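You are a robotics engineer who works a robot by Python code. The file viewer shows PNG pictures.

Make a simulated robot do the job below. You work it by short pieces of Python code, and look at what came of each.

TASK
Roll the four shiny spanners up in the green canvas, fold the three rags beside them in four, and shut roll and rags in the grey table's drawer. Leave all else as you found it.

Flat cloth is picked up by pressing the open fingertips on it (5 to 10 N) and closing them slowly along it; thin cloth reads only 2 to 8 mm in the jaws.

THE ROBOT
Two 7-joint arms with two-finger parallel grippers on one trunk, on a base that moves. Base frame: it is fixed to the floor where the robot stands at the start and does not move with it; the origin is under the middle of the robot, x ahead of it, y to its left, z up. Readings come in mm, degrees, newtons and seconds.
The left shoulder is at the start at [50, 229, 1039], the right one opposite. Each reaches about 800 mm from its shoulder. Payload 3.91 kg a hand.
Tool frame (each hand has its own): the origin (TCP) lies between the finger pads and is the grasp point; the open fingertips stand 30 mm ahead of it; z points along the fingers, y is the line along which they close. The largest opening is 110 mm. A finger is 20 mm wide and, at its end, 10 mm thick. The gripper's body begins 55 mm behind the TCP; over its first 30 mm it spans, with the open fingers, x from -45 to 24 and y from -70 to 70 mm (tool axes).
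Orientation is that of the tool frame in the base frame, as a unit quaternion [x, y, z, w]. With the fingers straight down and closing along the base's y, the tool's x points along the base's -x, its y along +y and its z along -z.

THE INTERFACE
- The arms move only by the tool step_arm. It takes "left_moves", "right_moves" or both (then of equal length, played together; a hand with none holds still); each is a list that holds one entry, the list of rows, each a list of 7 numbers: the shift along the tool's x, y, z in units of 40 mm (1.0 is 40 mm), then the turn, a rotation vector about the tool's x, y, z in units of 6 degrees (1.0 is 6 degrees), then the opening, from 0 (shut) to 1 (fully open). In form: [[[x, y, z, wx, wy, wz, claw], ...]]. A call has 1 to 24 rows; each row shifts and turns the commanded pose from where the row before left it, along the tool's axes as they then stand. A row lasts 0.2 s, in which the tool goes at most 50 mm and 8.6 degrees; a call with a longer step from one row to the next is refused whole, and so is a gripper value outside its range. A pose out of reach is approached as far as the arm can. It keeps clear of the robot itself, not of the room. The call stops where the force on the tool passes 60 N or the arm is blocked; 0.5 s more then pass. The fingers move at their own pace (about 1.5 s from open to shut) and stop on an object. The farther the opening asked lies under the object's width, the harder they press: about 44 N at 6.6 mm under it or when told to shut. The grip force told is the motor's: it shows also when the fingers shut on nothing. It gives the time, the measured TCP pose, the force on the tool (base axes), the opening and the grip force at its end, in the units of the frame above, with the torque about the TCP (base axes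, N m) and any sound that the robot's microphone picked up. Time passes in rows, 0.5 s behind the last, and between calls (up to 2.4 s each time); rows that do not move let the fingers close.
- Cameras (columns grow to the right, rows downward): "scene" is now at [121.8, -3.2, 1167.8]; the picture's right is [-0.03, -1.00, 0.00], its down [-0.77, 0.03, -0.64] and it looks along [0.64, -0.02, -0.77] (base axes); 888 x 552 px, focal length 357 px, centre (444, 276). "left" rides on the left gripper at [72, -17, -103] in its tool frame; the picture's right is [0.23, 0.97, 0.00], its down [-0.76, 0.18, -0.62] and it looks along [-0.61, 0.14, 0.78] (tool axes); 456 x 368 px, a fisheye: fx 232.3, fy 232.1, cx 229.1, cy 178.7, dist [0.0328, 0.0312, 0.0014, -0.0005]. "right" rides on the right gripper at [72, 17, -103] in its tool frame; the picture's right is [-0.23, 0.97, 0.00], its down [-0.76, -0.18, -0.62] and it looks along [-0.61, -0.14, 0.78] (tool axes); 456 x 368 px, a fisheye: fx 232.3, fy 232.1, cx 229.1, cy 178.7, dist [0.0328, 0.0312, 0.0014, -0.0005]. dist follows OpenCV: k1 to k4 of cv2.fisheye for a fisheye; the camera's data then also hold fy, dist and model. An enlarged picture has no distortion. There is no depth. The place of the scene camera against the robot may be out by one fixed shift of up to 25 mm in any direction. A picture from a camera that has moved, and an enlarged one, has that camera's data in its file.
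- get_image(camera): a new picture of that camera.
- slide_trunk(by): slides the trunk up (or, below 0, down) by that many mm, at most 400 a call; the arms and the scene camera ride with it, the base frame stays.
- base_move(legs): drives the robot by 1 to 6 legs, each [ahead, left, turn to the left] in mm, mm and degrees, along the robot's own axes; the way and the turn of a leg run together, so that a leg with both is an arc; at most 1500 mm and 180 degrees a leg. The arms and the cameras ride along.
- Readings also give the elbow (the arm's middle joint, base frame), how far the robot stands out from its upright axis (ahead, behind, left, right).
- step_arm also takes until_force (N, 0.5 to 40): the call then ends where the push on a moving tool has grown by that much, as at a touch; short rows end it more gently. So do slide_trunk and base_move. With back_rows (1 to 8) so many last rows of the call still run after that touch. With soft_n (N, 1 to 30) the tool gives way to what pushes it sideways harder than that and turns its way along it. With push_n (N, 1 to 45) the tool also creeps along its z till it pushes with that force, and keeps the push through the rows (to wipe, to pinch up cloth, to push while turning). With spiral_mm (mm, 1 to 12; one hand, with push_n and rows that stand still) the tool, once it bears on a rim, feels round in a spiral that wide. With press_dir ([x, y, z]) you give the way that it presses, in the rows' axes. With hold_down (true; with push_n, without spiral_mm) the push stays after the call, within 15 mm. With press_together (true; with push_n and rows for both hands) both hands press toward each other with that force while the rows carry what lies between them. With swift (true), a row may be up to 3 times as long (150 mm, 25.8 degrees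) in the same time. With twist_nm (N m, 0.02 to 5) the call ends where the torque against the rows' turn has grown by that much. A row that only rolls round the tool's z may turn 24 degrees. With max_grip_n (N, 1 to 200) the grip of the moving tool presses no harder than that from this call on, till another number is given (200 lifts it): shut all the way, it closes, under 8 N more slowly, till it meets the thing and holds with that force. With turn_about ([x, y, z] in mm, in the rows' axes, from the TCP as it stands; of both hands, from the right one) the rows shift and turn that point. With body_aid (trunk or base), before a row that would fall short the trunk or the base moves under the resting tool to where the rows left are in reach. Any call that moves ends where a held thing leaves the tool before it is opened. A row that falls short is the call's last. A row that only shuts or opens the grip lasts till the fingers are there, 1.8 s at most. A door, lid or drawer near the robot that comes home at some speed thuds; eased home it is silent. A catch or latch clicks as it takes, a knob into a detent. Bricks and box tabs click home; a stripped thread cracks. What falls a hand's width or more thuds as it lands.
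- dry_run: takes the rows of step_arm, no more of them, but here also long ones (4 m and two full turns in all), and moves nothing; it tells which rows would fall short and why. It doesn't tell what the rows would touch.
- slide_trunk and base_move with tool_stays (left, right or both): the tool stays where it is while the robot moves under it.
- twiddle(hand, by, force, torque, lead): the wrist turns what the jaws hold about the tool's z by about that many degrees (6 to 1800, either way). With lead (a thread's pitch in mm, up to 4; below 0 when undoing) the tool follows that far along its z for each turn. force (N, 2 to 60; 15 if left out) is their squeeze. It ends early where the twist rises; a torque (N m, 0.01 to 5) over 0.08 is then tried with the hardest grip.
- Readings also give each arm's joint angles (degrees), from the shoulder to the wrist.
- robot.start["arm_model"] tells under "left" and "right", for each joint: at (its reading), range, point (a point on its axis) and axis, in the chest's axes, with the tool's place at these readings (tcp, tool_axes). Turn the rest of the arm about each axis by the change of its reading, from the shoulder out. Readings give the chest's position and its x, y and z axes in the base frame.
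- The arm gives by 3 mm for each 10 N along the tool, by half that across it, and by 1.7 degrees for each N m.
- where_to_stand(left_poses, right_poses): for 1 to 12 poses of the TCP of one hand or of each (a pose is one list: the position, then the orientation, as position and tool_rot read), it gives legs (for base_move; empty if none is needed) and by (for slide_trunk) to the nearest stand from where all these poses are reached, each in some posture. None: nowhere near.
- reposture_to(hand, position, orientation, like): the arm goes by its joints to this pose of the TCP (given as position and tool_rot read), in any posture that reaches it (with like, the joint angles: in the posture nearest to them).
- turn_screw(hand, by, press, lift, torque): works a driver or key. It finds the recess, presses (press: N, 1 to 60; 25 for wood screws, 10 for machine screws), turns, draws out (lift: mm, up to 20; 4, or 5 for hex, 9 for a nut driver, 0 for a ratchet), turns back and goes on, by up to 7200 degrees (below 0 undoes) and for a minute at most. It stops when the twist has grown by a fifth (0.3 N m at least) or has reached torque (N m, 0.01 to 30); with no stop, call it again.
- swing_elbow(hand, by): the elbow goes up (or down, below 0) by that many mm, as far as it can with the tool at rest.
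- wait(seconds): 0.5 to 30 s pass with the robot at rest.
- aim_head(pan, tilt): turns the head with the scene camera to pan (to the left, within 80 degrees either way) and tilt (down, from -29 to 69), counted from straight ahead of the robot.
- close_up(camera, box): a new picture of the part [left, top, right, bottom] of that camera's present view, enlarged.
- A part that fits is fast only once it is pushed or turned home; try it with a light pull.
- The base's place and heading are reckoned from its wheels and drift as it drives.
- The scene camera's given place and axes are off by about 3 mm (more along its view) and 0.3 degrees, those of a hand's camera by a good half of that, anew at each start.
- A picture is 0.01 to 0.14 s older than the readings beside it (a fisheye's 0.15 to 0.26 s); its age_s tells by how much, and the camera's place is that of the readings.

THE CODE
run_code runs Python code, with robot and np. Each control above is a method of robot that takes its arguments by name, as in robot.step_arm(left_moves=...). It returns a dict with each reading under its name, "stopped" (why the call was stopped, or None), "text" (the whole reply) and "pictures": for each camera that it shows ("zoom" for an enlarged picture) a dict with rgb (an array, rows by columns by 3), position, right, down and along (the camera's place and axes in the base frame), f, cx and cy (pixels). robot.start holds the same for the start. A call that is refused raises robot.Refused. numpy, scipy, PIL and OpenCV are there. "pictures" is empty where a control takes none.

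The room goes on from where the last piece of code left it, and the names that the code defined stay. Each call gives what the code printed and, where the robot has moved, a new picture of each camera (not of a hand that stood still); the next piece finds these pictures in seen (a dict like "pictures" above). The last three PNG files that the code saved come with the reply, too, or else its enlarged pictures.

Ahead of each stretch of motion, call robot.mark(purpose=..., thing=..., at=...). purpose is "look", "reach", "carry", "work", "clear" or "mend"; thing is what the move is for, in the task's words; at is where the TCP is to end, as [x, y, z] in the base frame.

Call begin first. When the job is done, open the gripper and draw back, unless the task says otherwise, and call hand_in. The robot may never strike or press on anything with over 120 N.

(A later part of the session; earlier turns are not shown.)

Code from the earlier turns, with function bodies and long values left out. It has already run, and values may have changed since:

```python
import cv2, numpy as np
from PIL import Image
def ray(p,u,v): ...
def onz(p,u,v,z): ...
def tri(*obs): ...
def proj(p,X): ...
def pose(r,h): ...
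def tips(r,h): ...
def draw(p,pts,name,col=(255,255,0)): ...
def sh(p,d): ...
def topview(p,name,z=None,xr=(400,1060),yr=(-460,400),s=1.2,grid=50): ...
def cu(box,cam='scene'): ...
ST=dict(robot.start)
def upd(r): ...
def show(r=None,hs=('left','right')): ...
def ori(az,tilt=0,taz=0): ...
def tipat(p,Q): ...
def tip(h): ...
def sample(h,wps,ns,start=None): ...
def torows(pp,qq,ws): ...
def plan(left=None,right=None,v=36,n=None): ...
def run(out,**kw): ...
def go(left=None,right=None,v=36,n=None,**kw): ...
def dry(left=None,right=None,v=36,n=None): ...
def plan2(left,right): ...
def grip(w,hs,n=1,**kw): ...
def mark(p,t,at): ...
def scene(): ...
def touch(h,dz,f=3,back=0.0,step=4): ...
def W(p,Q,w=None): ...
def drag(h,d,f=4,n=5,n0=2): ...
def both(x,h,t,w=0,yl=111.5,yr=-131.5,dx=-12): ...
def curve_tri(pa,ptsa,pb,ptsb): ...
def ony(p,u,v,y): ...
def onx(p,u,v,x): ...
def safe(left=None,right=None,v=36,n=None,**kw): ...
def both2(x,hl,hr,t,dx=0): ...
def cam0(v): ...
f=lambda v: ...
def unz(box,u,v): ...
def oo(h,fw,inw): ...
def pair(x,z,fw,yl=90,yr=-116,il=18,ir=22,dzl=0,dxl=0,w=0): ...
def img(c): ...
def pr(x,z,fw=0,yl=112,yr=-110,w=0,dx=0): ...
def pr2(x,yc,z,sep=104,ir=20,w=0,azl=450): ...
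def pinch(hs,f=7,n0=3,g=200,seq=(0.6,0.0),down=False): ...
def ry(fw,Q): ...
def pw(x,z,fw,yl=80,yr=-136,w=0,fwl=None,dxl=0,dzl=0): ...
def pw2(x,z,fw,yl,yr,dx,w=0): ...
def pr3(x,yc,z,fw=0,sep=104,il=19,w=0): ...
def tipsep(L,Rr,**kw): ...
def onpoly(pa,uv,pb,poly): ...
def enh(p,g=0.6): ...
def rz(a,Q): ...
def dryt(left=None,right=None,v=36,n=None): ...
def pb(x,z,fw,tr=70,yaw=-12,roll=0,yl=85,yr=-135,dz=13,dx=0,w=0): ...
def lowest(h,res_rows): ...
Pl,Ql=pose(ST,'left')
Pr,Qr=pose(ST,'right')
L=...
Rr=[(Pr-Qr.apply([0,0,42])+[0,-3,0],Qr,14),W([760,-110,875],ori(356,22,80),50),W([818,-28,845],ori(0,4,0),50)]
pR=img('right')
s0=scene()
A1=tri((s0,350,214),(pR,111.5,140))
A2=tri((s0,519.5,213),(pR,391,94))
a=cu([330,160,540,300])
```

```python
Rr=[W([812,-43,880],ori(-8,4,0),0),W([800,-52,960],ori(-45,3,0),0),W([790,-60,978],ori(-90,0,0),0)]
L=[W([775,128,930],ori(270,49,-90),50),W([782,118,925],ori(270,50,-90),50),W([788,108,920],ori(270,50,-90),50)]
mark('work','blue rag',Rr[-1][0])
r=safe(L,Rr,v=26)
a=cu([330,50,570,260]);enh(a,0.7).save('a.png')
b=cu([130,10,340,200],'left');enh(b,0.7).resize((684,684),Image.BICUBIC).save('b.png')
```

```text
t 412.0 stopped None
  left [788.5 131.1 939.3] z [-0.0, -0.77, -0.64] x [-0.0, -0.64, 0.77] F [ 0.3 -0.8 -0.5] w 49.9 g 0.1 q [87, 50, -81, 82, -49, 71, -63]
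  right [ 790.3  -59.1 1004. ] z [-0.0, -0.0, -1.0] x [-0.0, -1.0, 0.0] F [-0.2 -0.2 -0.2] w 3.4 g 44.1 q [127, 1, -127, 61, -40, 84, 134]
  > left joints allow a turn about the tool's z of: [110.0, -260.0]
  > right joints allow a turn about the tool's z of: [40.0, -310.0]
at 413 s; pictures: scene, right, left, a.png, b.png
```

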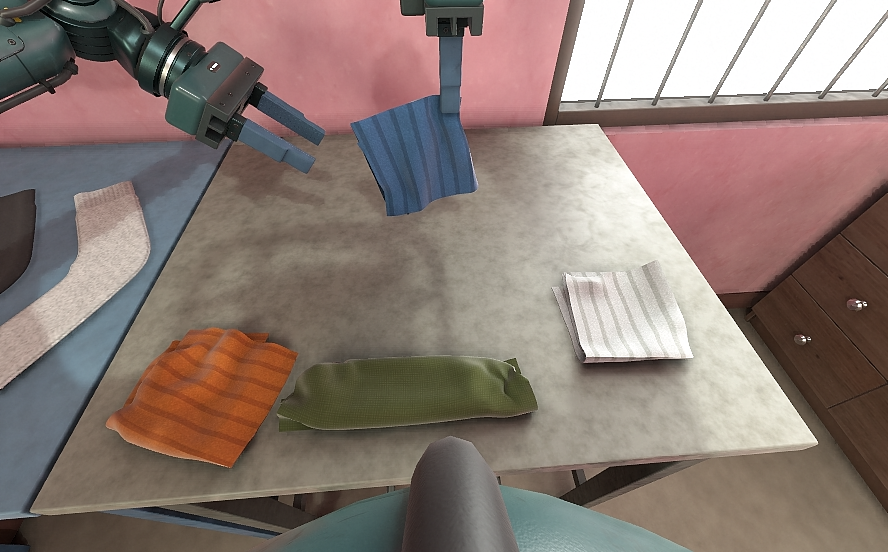

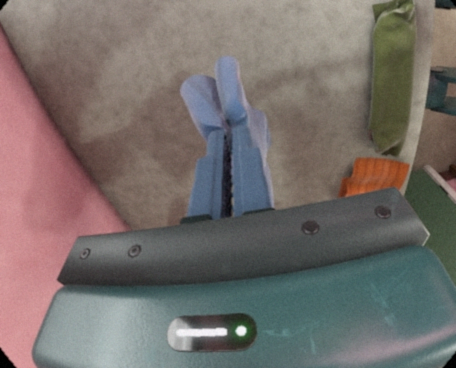

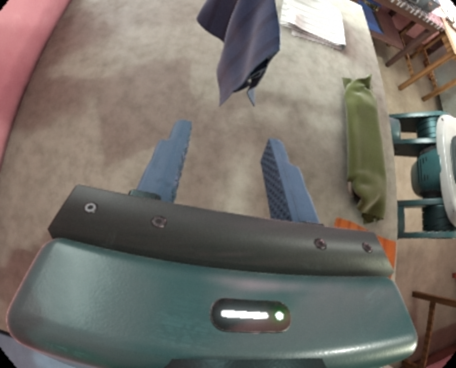

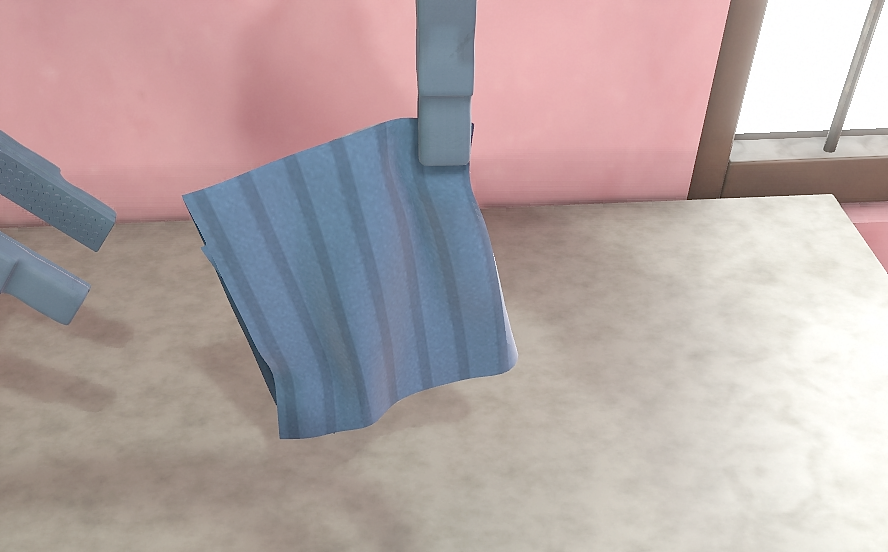

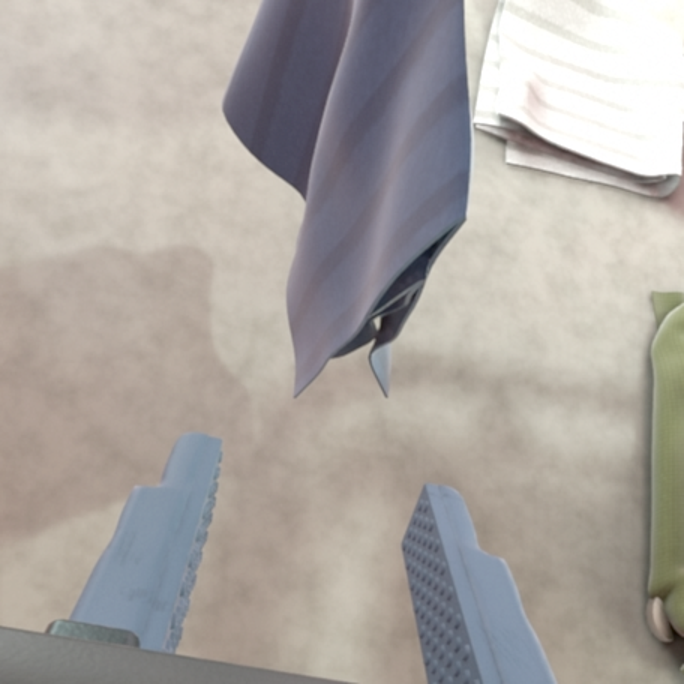

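```python
print(tri((a,183,195),(b,466/1.5,219/1.5)))
print(tri((a,280,438),(b,387/1.5,396/1.5)))
for uv in [(230,178),(300,153)]: print(onpoly(a,uv,b,np.array([(466,219),(470,150),(466,60),(463,0)])/1.5))
print(tip('right'), onx(a,183,195,790), onx(a,400,118,790))
```

```text
(array([772.4,  57. , 961.2]), [2.9, 2.9])
(array([757.7,  29.6, 841.8]), [1.8, 1.8])
(array([776.8,  34.9, 968.2]), np.float64(0.8))
(array([787.7,   5.9, 973. ]), np.float64(52.4))
[790.2 -59.2 974. ] [790.   58.9 954.5] [790.  -36.5 985.7]
at 413 s; pictures: none, as the robot has not moved
```

```python
L=[W([778,72,952],ori(275,36,-85),44),W([776,35,947],ori(277,28,-83),44)]
mark('reach','blue rag',L[-1][0])
r=safe(L,None,v=18)
if r and not r['stopped']: grip(0,['left'])
print(tip('left'),tip('right'),np.linalg.norm(tip('left')-tip('right')))
a=cu([310,50,550,260]);enh(a,0.7).save('a.png')
```

```text
t 414.9 stopped None
  left [775.   49.3 973.3] z [0.06, -0.47, -0.88] x [0.11, -0.88, 0.47] F [ 0.1 -0.5 -0.4] w 44.0 g 0.0 q [103, 36, -90, 88, -65, 74, -32]
  > left joints allow a turn about the tool's z of: [140.0, -230.0]
t 416.2 stopped None
  left [774.9  49.1 973.2] z [0.06, -0.46, -0.88] x [0.11, -0.88, 0.47] F [ 0.1 -0.4 -0.2] w 3.1 g 44.3 q [103, 36, -90, 88, -65, 74, -32]
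  > left joints allow a turn about the tool's z of: [140.0, -230.0]
[776.6  35.2 946.7] [790.4 -59.1 974. ] 99.1020134221392
at 417 s; pictures: scene, left, a.png
```

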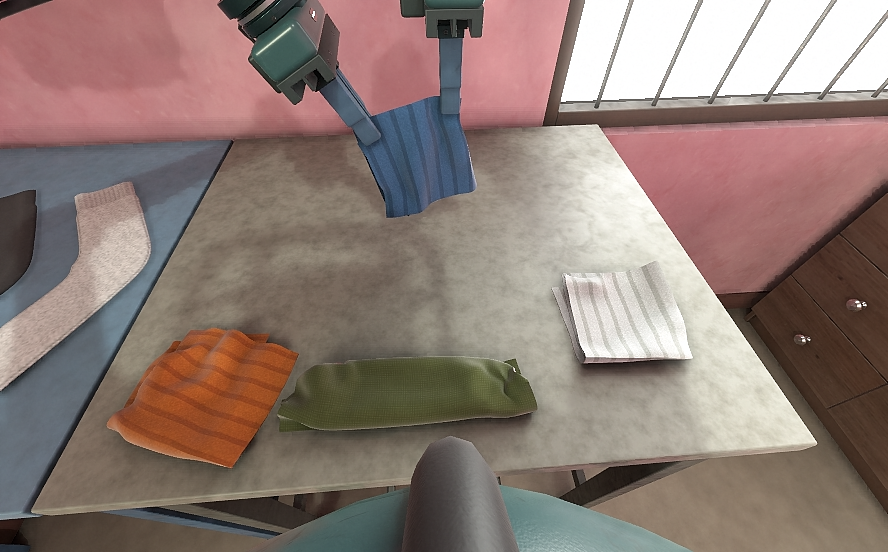

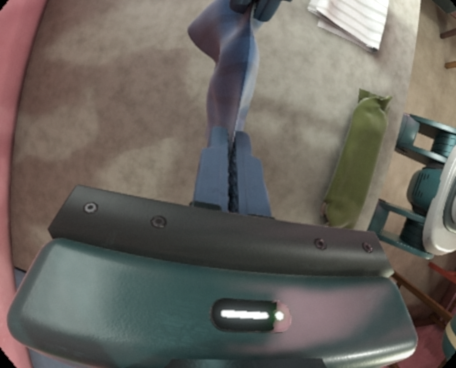

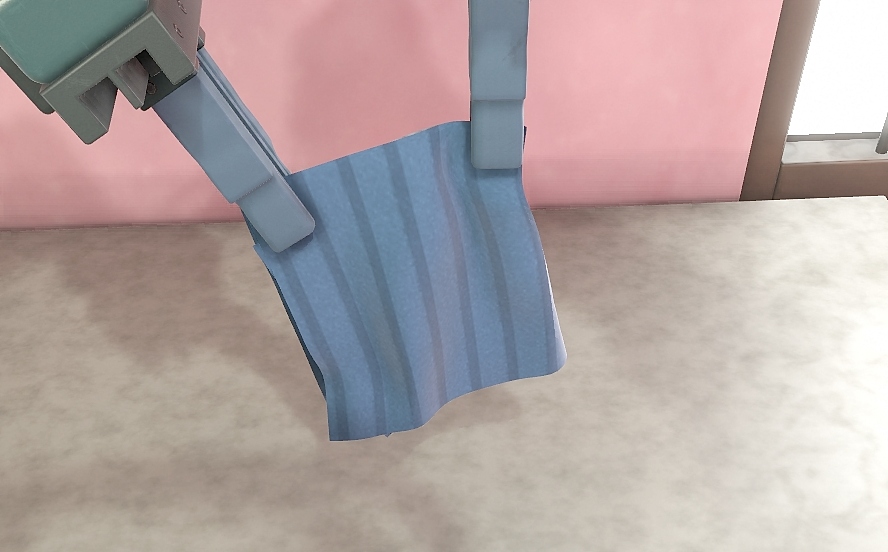

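```python
def pr4(x,yc,z,fw=0,sep=100,il=21,w=0,dz=5,dx=0):
    return W([x,yc+sep/2,z],ry(fw,ori(270,il,-90)),w),W([x+dx,yc-sep/2,z+dz],ry(fw,ori(-90)),w)
wp=[pr4(790,-15,925,0,il=23,dz=8),pr4(770,-18,880,3,dz=6),pr4(720,-20,835,8,dz=4,dx=-3),pr4(665,-20,810,14,dz=2,dx=-5),pr4(636,-20,801,17,dz=0,dx=-5)]
L=[w[0] for w in wp];Rr=[w[1] for w in wp]
res=tipsep(L,Rr,v=20)
mark('work','blue rag',L[-1][0])
r=safe(L,Rr,v=20)
print(tip('left'),tip('right'))
```

```text
[ 99.  99. 100. 100. 100. 100. 100. 100. 100. 100. 100. 100. 100. 100.
 100. 100.]
NOT RUN 16 right hand would fall short: row 16 (row 16: joint 3, 7 at its end (1 is at the shoulder); short by 14.0 mm and 2.0 degrees; another posture of the arm reaches the last pose; with body_aid the robot looks for a place from which the rows are in reach)
[776.6  35.2 946.7] [790.4 -59.1 974. ]
at 417 s; pictures: scene
```

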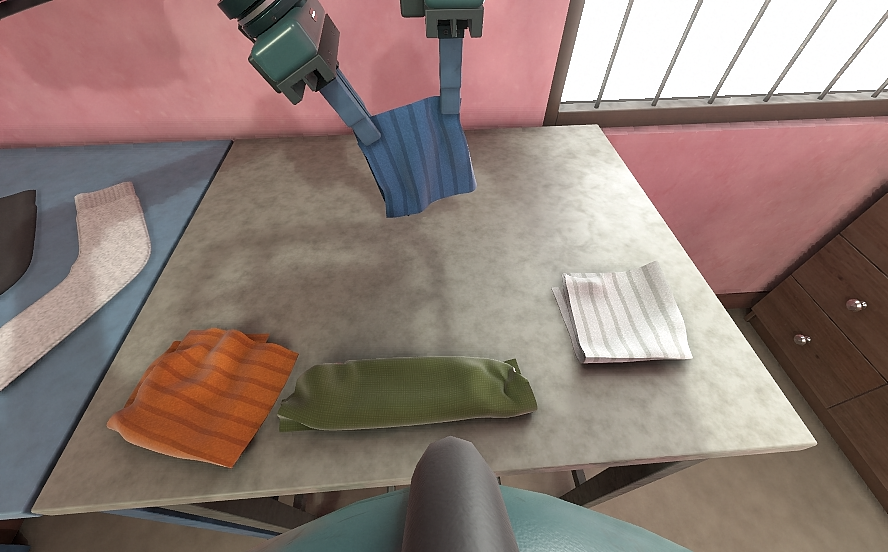

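```python
def pr4(x,yc,z,fw=0,sep=100,il=21,w=0,dz=5,dx=0,az=-90):
    return W([x,yc+sep/2,z],ry(fw,ori(270,il,-90)),w),W([x+dx,yc-sep/2,z+dz],ry(fw,ori(az)),w)
wp=[pr4(792,-80,935,0,il=23,dz=8),pr4(772,-95,880,3,dz=6),pr4(720,-96,835,8,dz=4,dx=-3,az=-87),pr4(665,-96,810,14,dz=2,dx=-5,az=-85),pr4(636,-96,801,17,dz=0,dx=-5,az=-84)]
L=[w[0] for w in wp];Rr=[w[1] for w in wp]
res=tipsep(L,Rr,v=22)
mark('work','blue rag',L[-1][0])
r=safe(L,Rr,v=22)
print(tip('left'),tip('right'))
```

```text
[ 99. 100. 100. 100. 100. 100. 100. 100. 100. 100. 100. 100. 100. 100.
 100. 100. 100.]
t 421.3 stopped None
  left [628.3 -35.7 828.2] z [0.28, -0.36, -0.89] x [-0.11, -0.93, 0.34] F [ 0.8 -1.9  3.5] w 3.1 g 44.2 q [100, 28, -107, 126, -113, 57, 13]
  right [ 622.5 -145.8  830.5] z [0.29, 0.0, -0.96] x [0.09, -1.0, 0.03] F [-0.4  1.4 -0.1] w 3.4 g 43.8 q [72, 38, -77, 132, -117, 100, 172]
  > left joints allow a turn about the tool's z of: [240.0, -200.0]
  > right joints allow a turn about the tool's z of: [10.0, -360.0]
[636.7 -46.5 801.5] [ 631.2 -145.7  801.8]
at 421 s; pictures: scene, right, left
```

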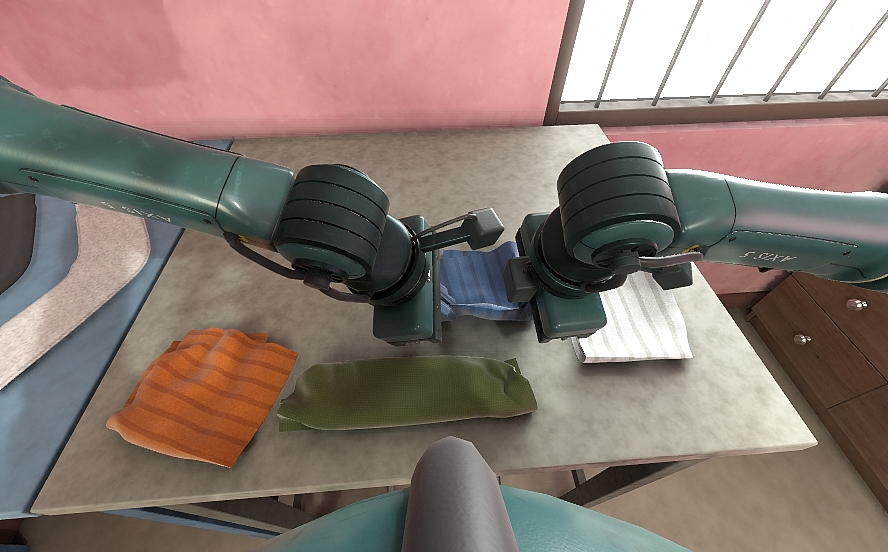

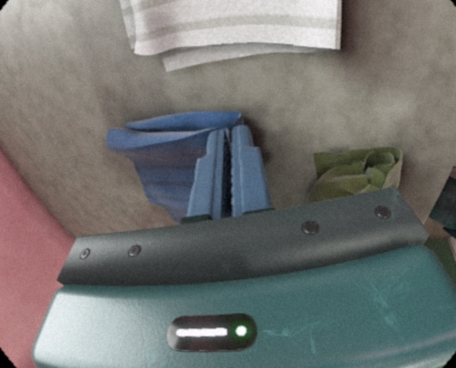

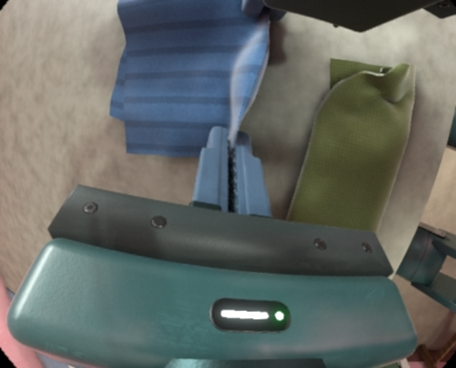

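```python
a=cu([90,310,320,480]);Image.fromarray(a['rgb']).save('a.png')
topview([a],'t.png',z=788,xr=(450,660),yr=(100,330),s=3.6,grid=25)
c=cu([150,320,290,390]);Image.fromarray(c['rgb']).save('c.png')
```

```text
at 421 s; pictures: a.png, t.png, c.png
```

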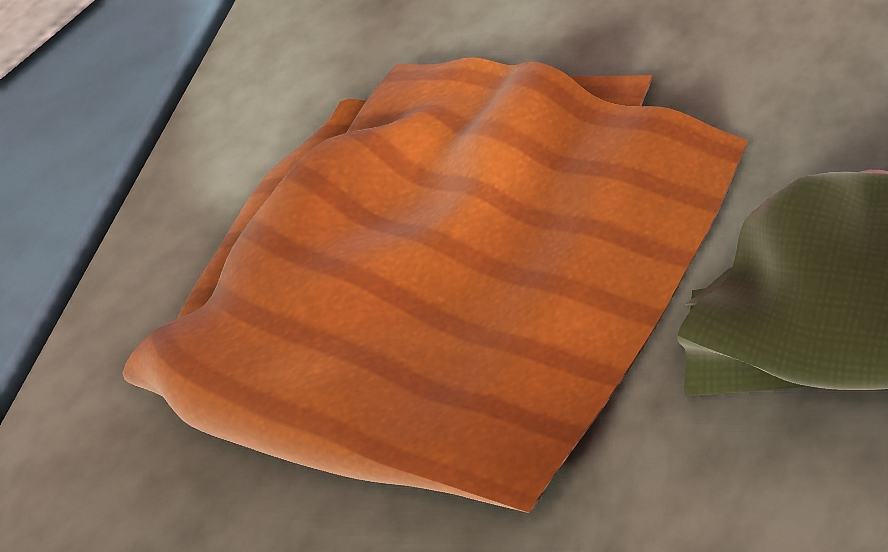

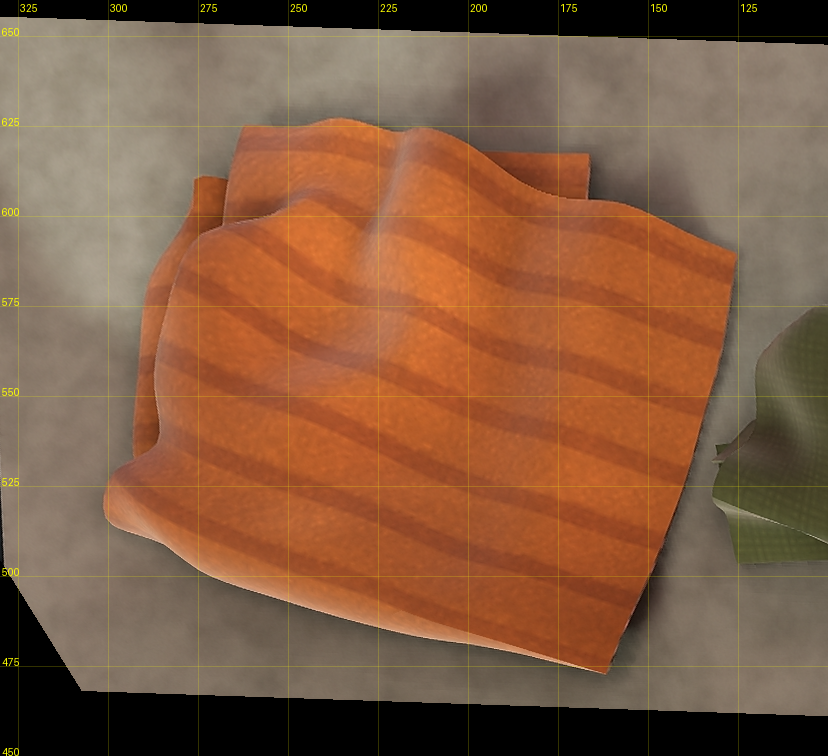

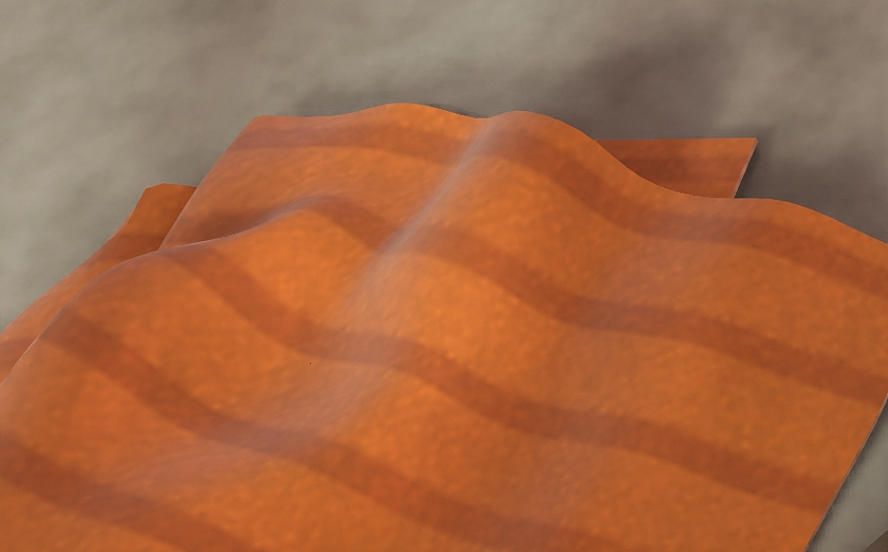

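```python
mark('clear','blue rag',(620,-146,870))
grip(16,['left','right'])
Pl,Ql=pose(ST,'left');Pr,Qr=pose(ST,'right')
L=[(Pl-Ql.apply([0,0,40]),Ql,16),W([660,130,915],ori(280,35,-70),30),W([725,275,950],ori(-60,62,-60),44)]
Rr=[(Pr-Qr.apply([0,0,40]),Qr,16),W([610,-50,880],ry(10,ori(-5)),28),W([570,143,830],ori(78),28)]
print(dryt(L,Rr,v=[20,34,34]))
res=tipsep(L,Rr,v=[20,34,34])
```

```text
t 421.8 stopped None
  left [628.3 -34.6 827.1] z [0.27, -0.36, -0.89] x [-0.1, -0.93, 0.34] F [ 0.  -1.2  0. ] w 16.1 g 0.0 q [100, 28, -107, 126, -113, 57, 13]
  right [ 622.4 -145.8  830.5] z [0.29, 0.0, -0.96] x [0.1, -0.99, 0.03] F [-0.4  0.1 -0.2] w 16.4 g 0.0 q [72, 38, -77, 132, -116, 100, 172]
  > left joints allow a turn about the tool's z of: [240.0, -200.0]
  > right joints allow a turn about the tool's z of: [10.0, -360.0]
(23, 'every row is in reach')
[104. 109. 115. 121. 129. 137. 145. 154. 162. 170. 178. 185. 190. 194.
 196. 199. 202. 207. 213. 219. 226. 232. 236.]
at 422 s; pictures: scene, right, left
```

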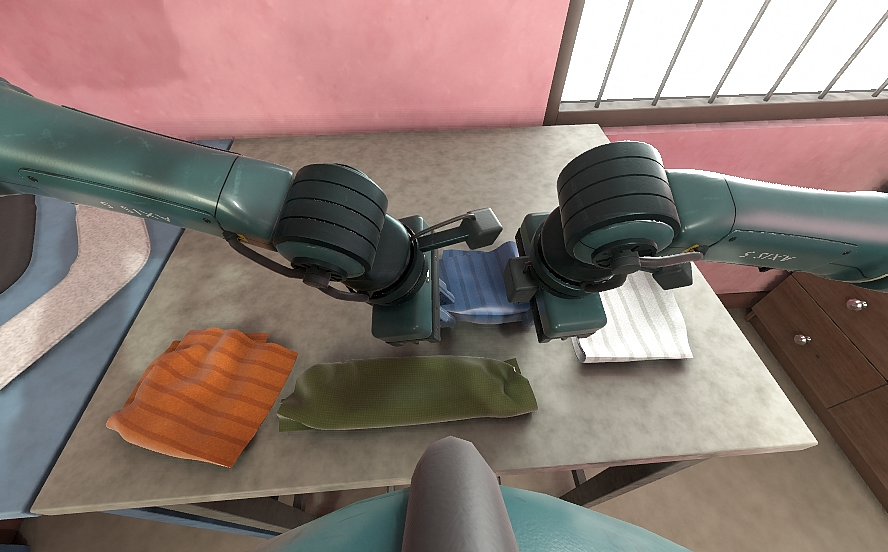

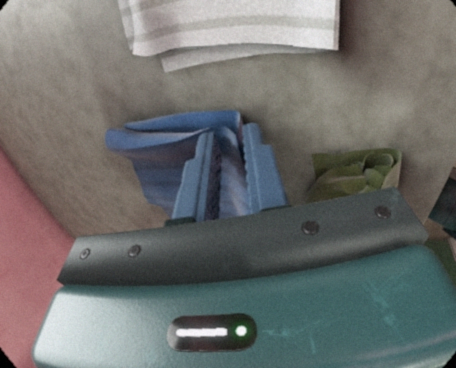

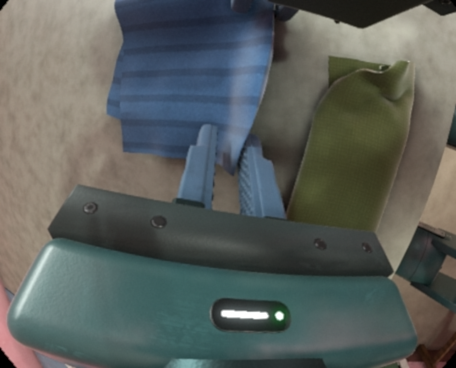

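```python
Rr[-1]=W([570,143,836],ori(78),28)
mark('reach','orange rag',Rr[-1][0])
r=safe(L,Rr,v=[20,34,34])
pR=img('right');s0=scene()
topview([pR],'t.png',z=785,xr=(480,660),yr=(80,260),s=4,grid=25)
a=cu([420,220,720,390]);Image.fromarray(a['rgb']).save('a.png')
```

```text
t 426.8 stopped None
  left [711.6 297.6 963.8] z [0.44, -0.76, -0.47] x [0.23, -0.41, 0.88] F [ 0.3 -1.  -0.7] w 44.0 g 0.0 q [99, 90, -95, 105, -38, 53, -62]
  right [569.1 143.4 864.9] z [0.0, -0.0, -1.0] x [0.2, 0.98, -0.0] F [ 0.  -0.4  0.1] w 28.5 g 0.1 q [91, -17, -87, 83, -90, 93, 22]
  > left joints allow a turn about the tool's z of: [110.0, -230.0]
  > right joints allow a turn about the tool's z of: [150.0, -190.0]
at 427 s; pictures: scene, right, left, t.png, a.png
```

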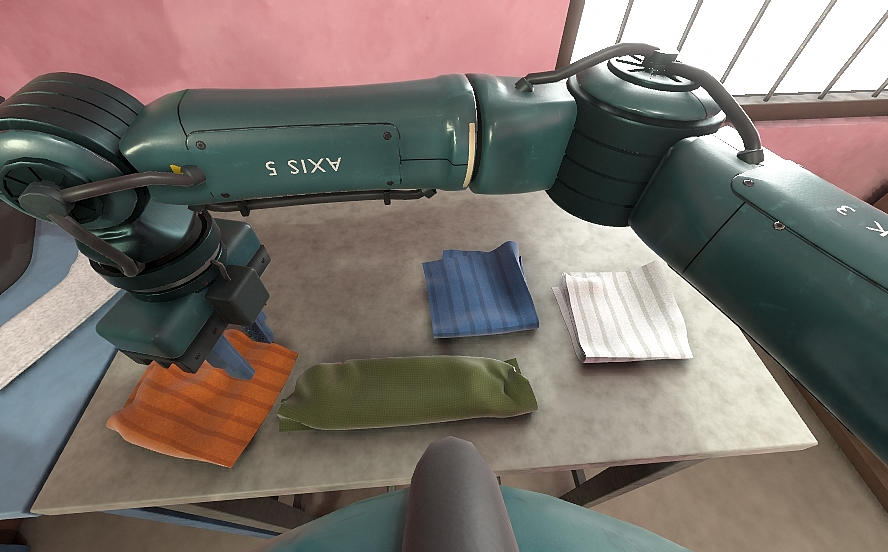

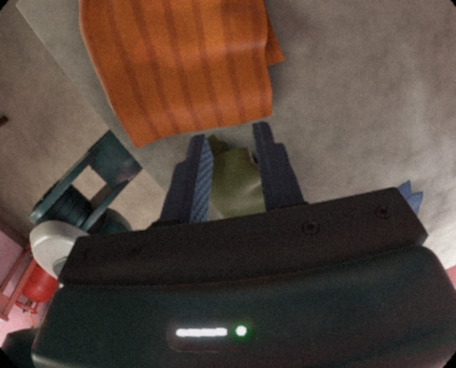

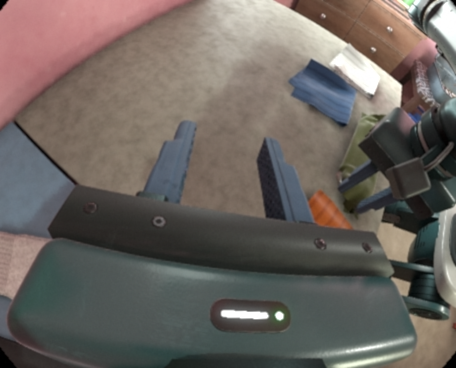

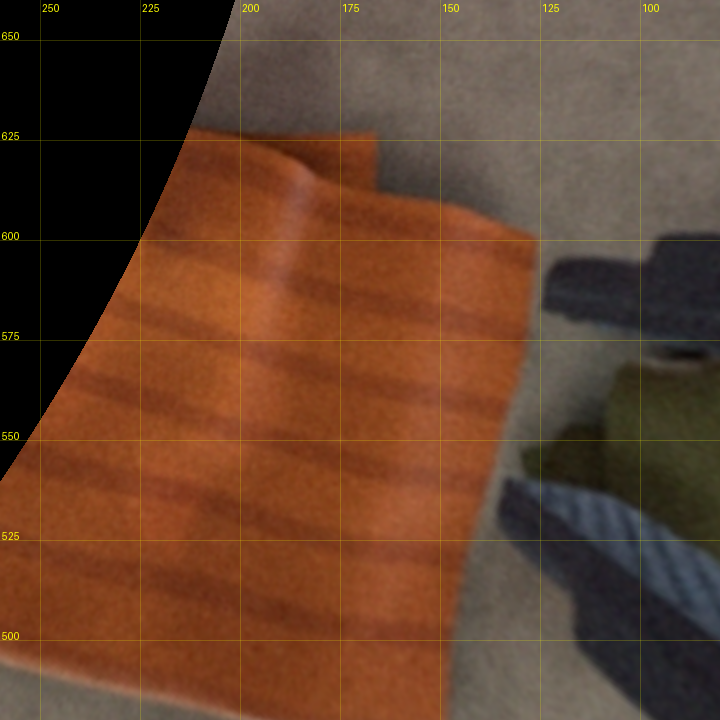

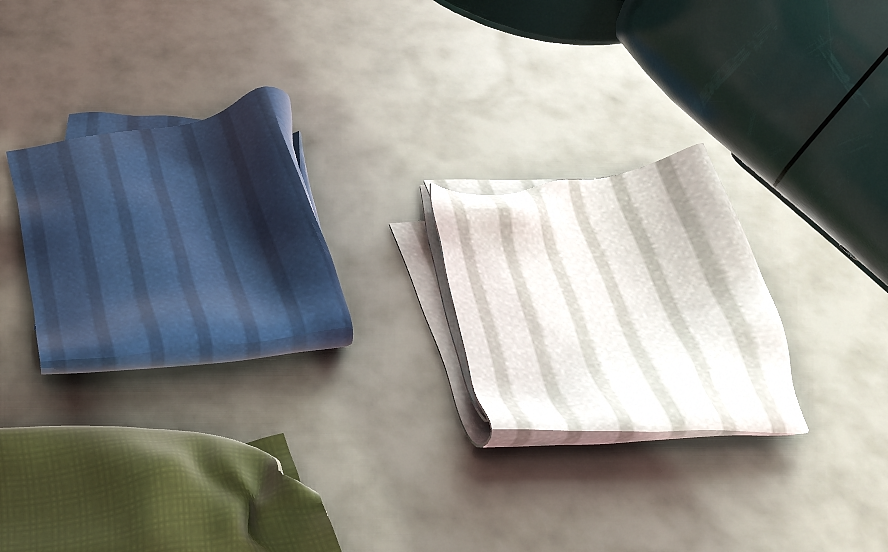

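```python
mark('reach','orange rag',(582,143,812))
go(None,[W([582,143,795],ori(78),28)],v=20)
touch('right',24,f=3,step=4)
mark('work','orange rag',(582,143,812))
pinch(['right'],f=7)
b=cu([130,40,340,210],'right');enh(b,0.7).resize((684,684),Image.BICUBIC).save('b.png')
a=cu([200,300,350,420]);Image.fromarray(a['rgb']).save('a.png')
```

```text
t 427.8 stopped None
  right [582.7 142.1 825.4] z [-0.0, 0.0, -1.0] x [0.21, 0.98, 0.0] F [-0.2 -0.2  0.1] w 28.5 g 0.1 q [87, -16, -91, 81, -93, 89, 19]
  > right joints allow a turn about the tool's z of: [150.0, -190.0]
t 429.4 stopped stopped in row 6 (right hand): the force on the tool changed by as much as was asked; the commanded pose now lies on the row's line, as far along as the tool got
  right [582.7 142.1 811.7] z [0.0, 0.0, -1.0] x [0.21, 0.98, 0.0] F [ 0.3 -0.3  1.4] w 28.5 g 0.1 q [86, -16, -93, 81, -94, 88, 19]
  > right joints allow a turn about the tool's z of: [150.0, -190.0]
  > stopped in row 6 (right hand): the force on the tool changed by as much as was asked; the commanded pose now lies on the row's line, as far along as the tool got
t 431.4 stopped None
  right [582.  143.2 811.2] z [0.0, -0.0, -1.0] x [0.21, 0.98, -0.0] F [-0.1 -0.5  7.2] w 8.4 g 31.2 q [86, -17, -93, 80, -94, 88, 20]
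  > right joints allow a turn about the tool's z of: [150.0, -190.0]
at 431 s; pictures: scene, right, b.png, a.png
```

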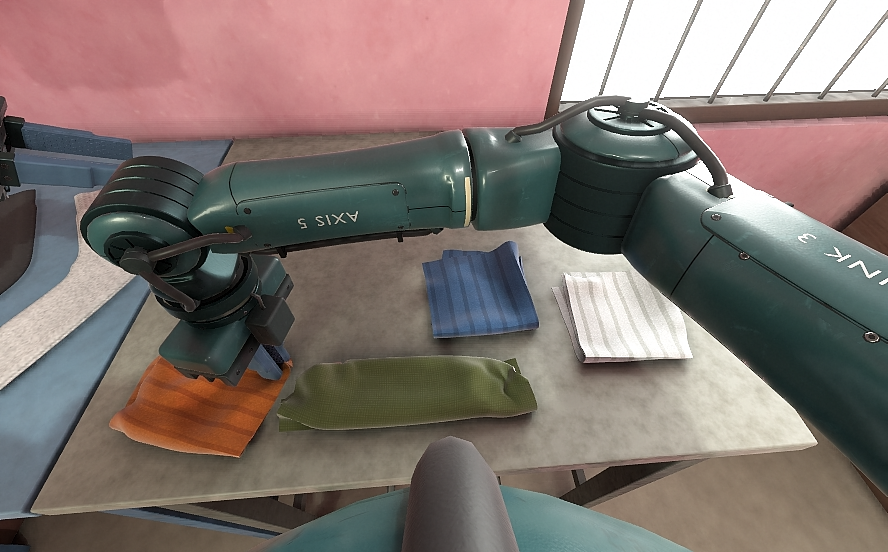

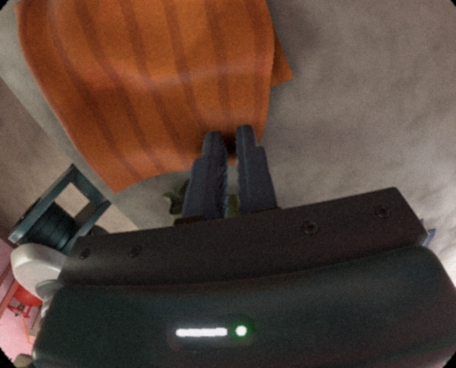

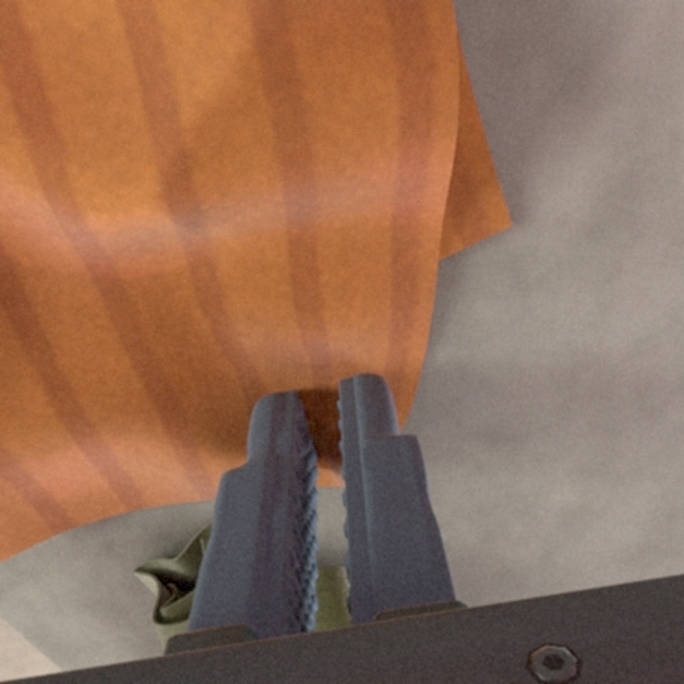

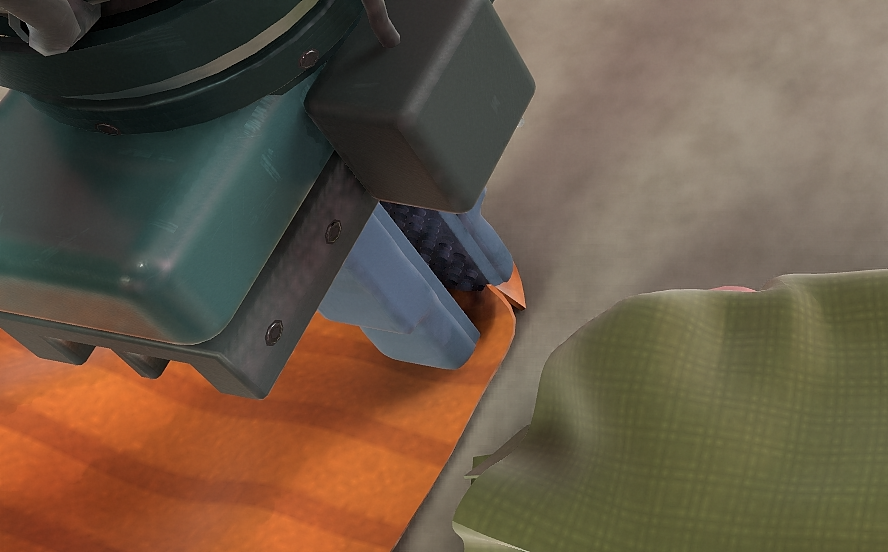

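```python
r=robot.get_image(camera='right');print(r['text'][:900])
b=cu([190,105,290,195],'right');enh(b,0.55).resize((684,684),Image.BICUBIC).save('b.png')
a=cu([255,335,315,385]);enh(a,0.7).save('a.png')
```

```text
taken
at 431 s; pictures: b.png, a.png
```

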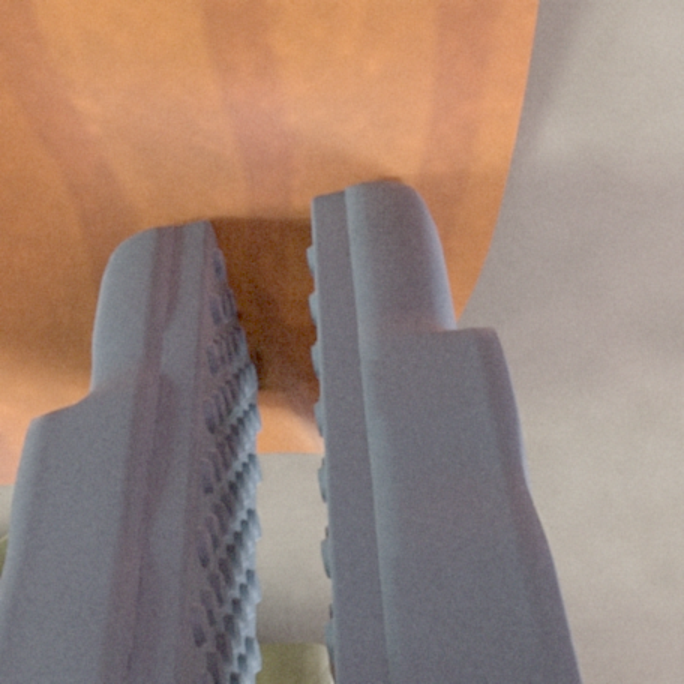

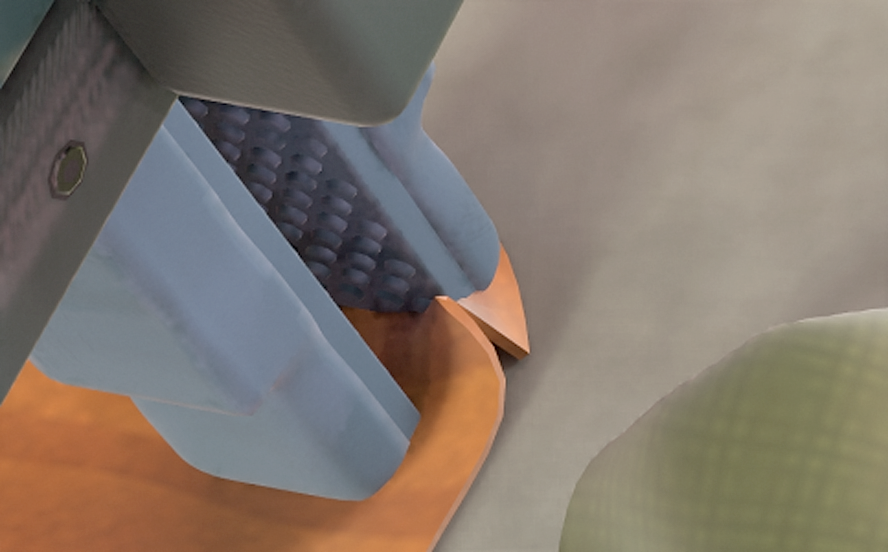

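```python
r=run({'right':[[0,0,0,0,0,0,0.0]]*4},push_n=6);show(r,['right'])
b=cu([190,105,290,195],'right');enh(b,0.55).resize((684,684),Image.BICUBIC).save('b.png')
a=cu([255,335,315,385]);enh(a,0.7).save('a.png')
```

```text
t 432.4 stopped None
  right [581.8 143.1 811.2] z [0.0, 0.0, -1.0] x [0.21, 0.98, 0.0] F [ 0.1 -1.1  7.5] w 8.1 g 31.2 q [86, -17, -93, 81, -94, 88, 20]
  > right joints allow a turn about the tool's z of: [150.0, -190.0]
at 432 s; pictures: scene, b.png, a.png
```

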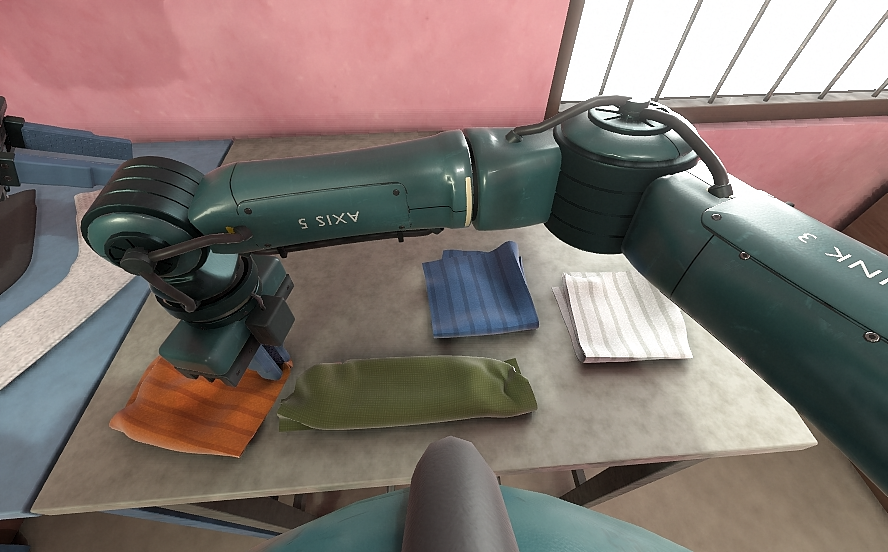

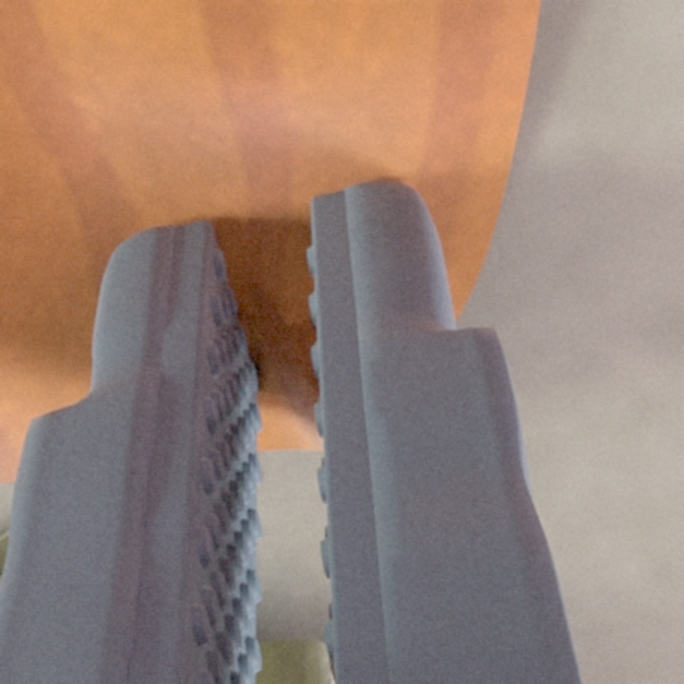

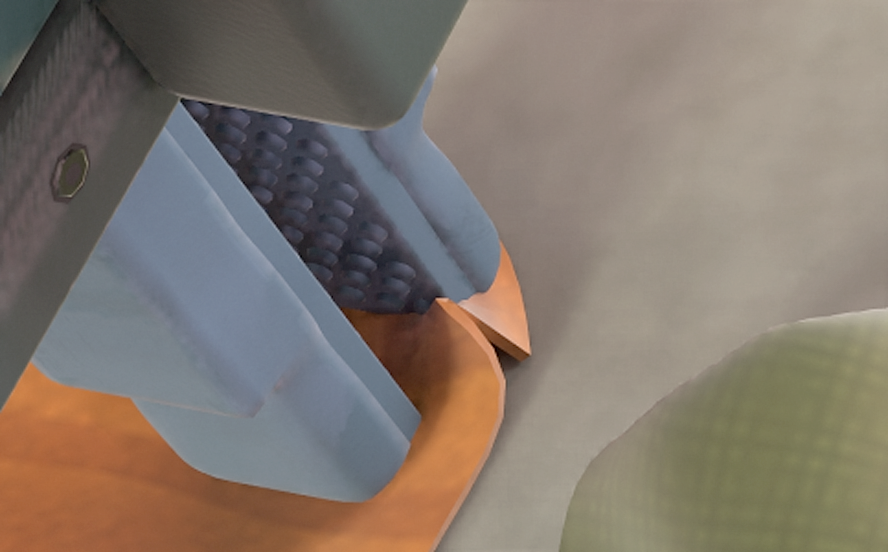

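```python
mark('work','orange rag',(590,150,890))
r=go(None,[W([588,150,858],ori(72),0)],v=18)
b=cu([150,60,330,220],'right');enh(b,0.55).resize((684,684),Image.BICUBIC).save('b.png')
```

```text
t 433.8 stopped None
  right [589.3 149.2 885.5] z [-0.0, 0.0, -1.0] x [0.31, 0.95, 0.0] F [-0.2 -0.2  0. ] w 8.1 g 30.3 q [93, -18, -85, 78, -88, 94, 24]
  > right joints allow a turn about the tool's z of: [150.0, -190.0]
at 434 s; pictures: scene, right, b.png
```

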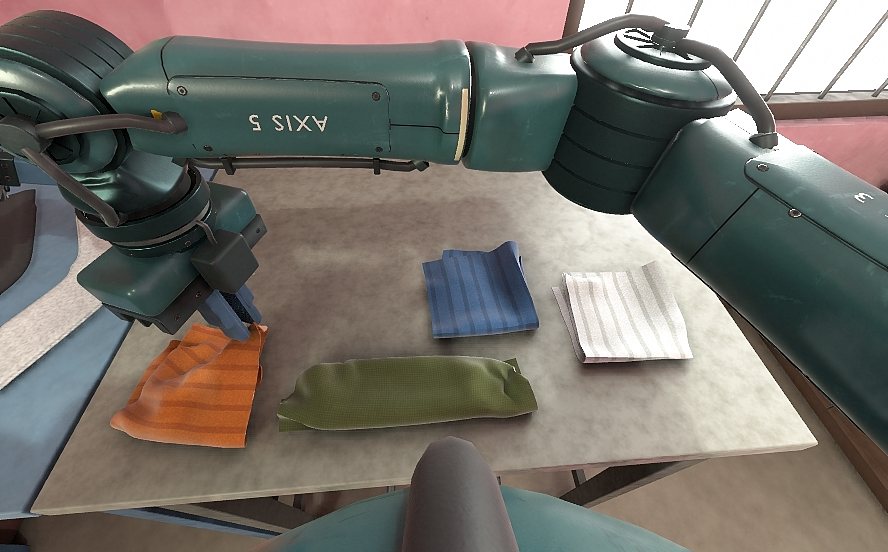

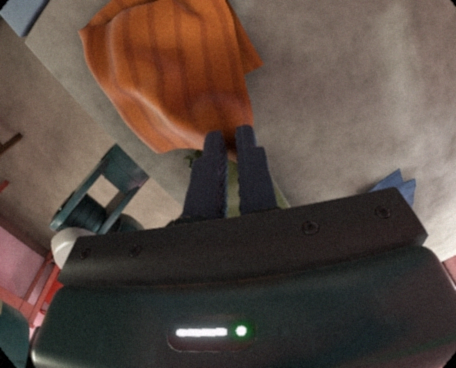

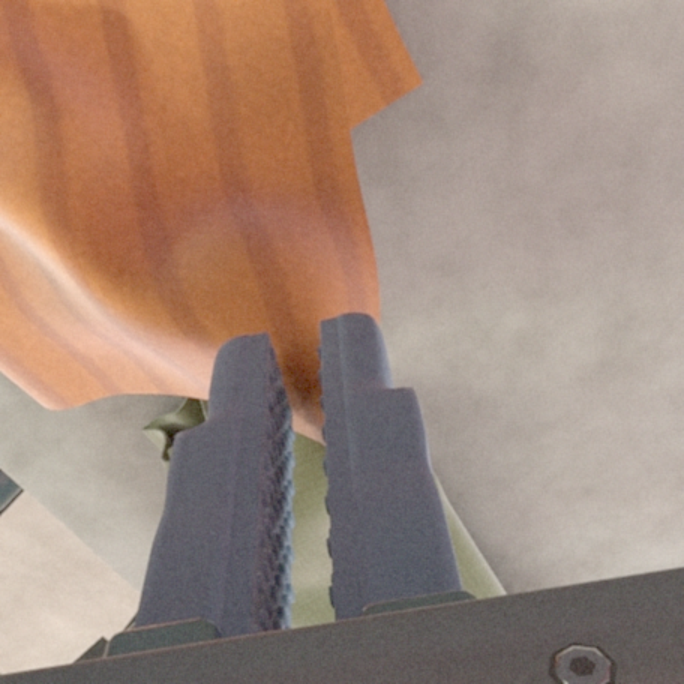

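```python
Rr=[W([615,152,980],ry(4,ori(45)),0),W([685,122,1080],ry(12,ori(0)),0),W([770,55,1132],ry(20,ori(-55)),0)]
L=[W([725,275,948],ori(-60,64,-60),44),W([720,255,938],ori(-58,74,-58),44),W([700,185,918],ori(-55,86,-55),44)]
mark('work','orange rag',Rr[-1][0])
r=safe(L,Rr,v=24)
print(tip('left'),tip('right'))
```

```text
t 438.4 stopped None
  left [682.4 209.3 919.7] z [0.57, -0.82, -0.07] x [0.04, -0.06, 1.0] F [ 1.2 -0.9 -0.4] w 44.0 g 0.0 q [88, 91, -110, 122, 18, 26, -124]
  right [ 760.4   56.3 1160.3] z [0.33, -0.0, -0.94] x [0.54, -0.82, 0.19] F [-0.7  0.2 -0.3] w 7.8 g 28.3 q [128, -14, -91, 40, -74, 101, 110]
  > left joints allow a turn about the tool's z of: [50.0, -290.0]
  > right joints allow a turn about the tool's z of: [60.0, -280.0]
[699.4 184.7 917.6] [ 770.4   56.3 1132. ]
at 439 s; pictures: scene, right, left
```

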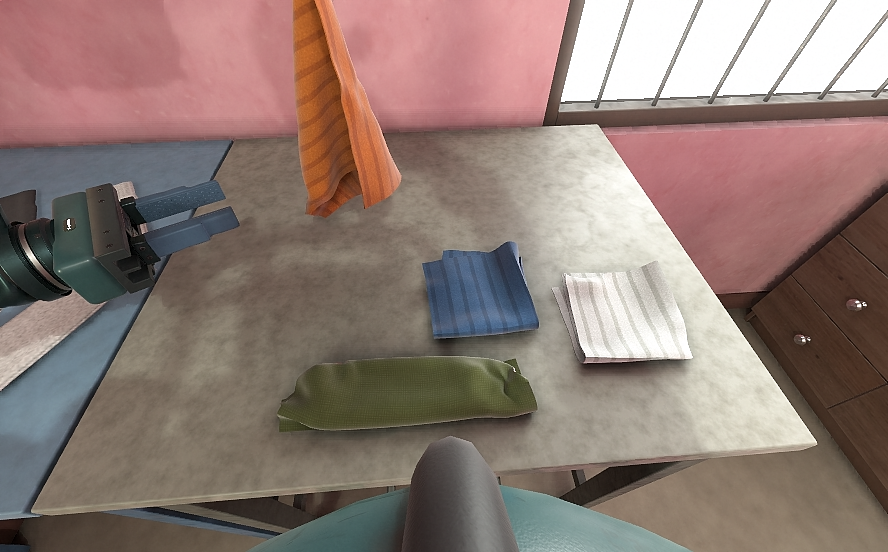

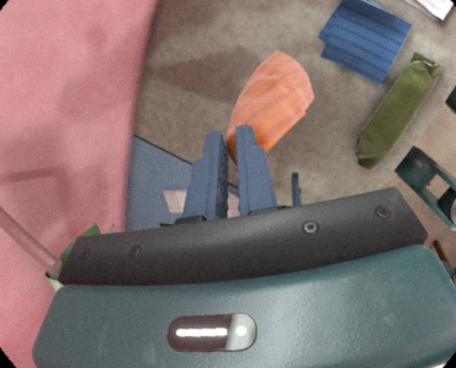

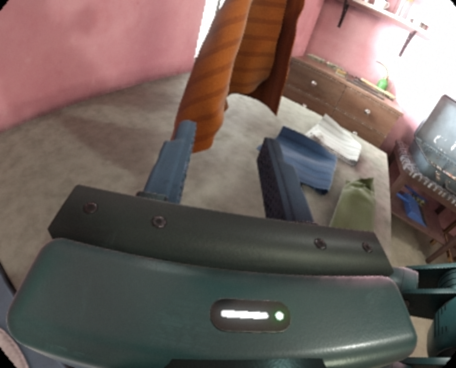

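```python
a=cu([200,0,520,230]);enh(a,0.8).save('a.png')
b=cu([160,0,330,165],'left');enh(b,0.55).resize((912,912),Image.BICUBIC).save('b.png')
c=cu([190,35,330,175],'right');enh(c,1.2).resize((684,684),Image.BICUBIC).save('c.png')
```

```text
at 442 s; pictures: a.png, b.png, c.png
```

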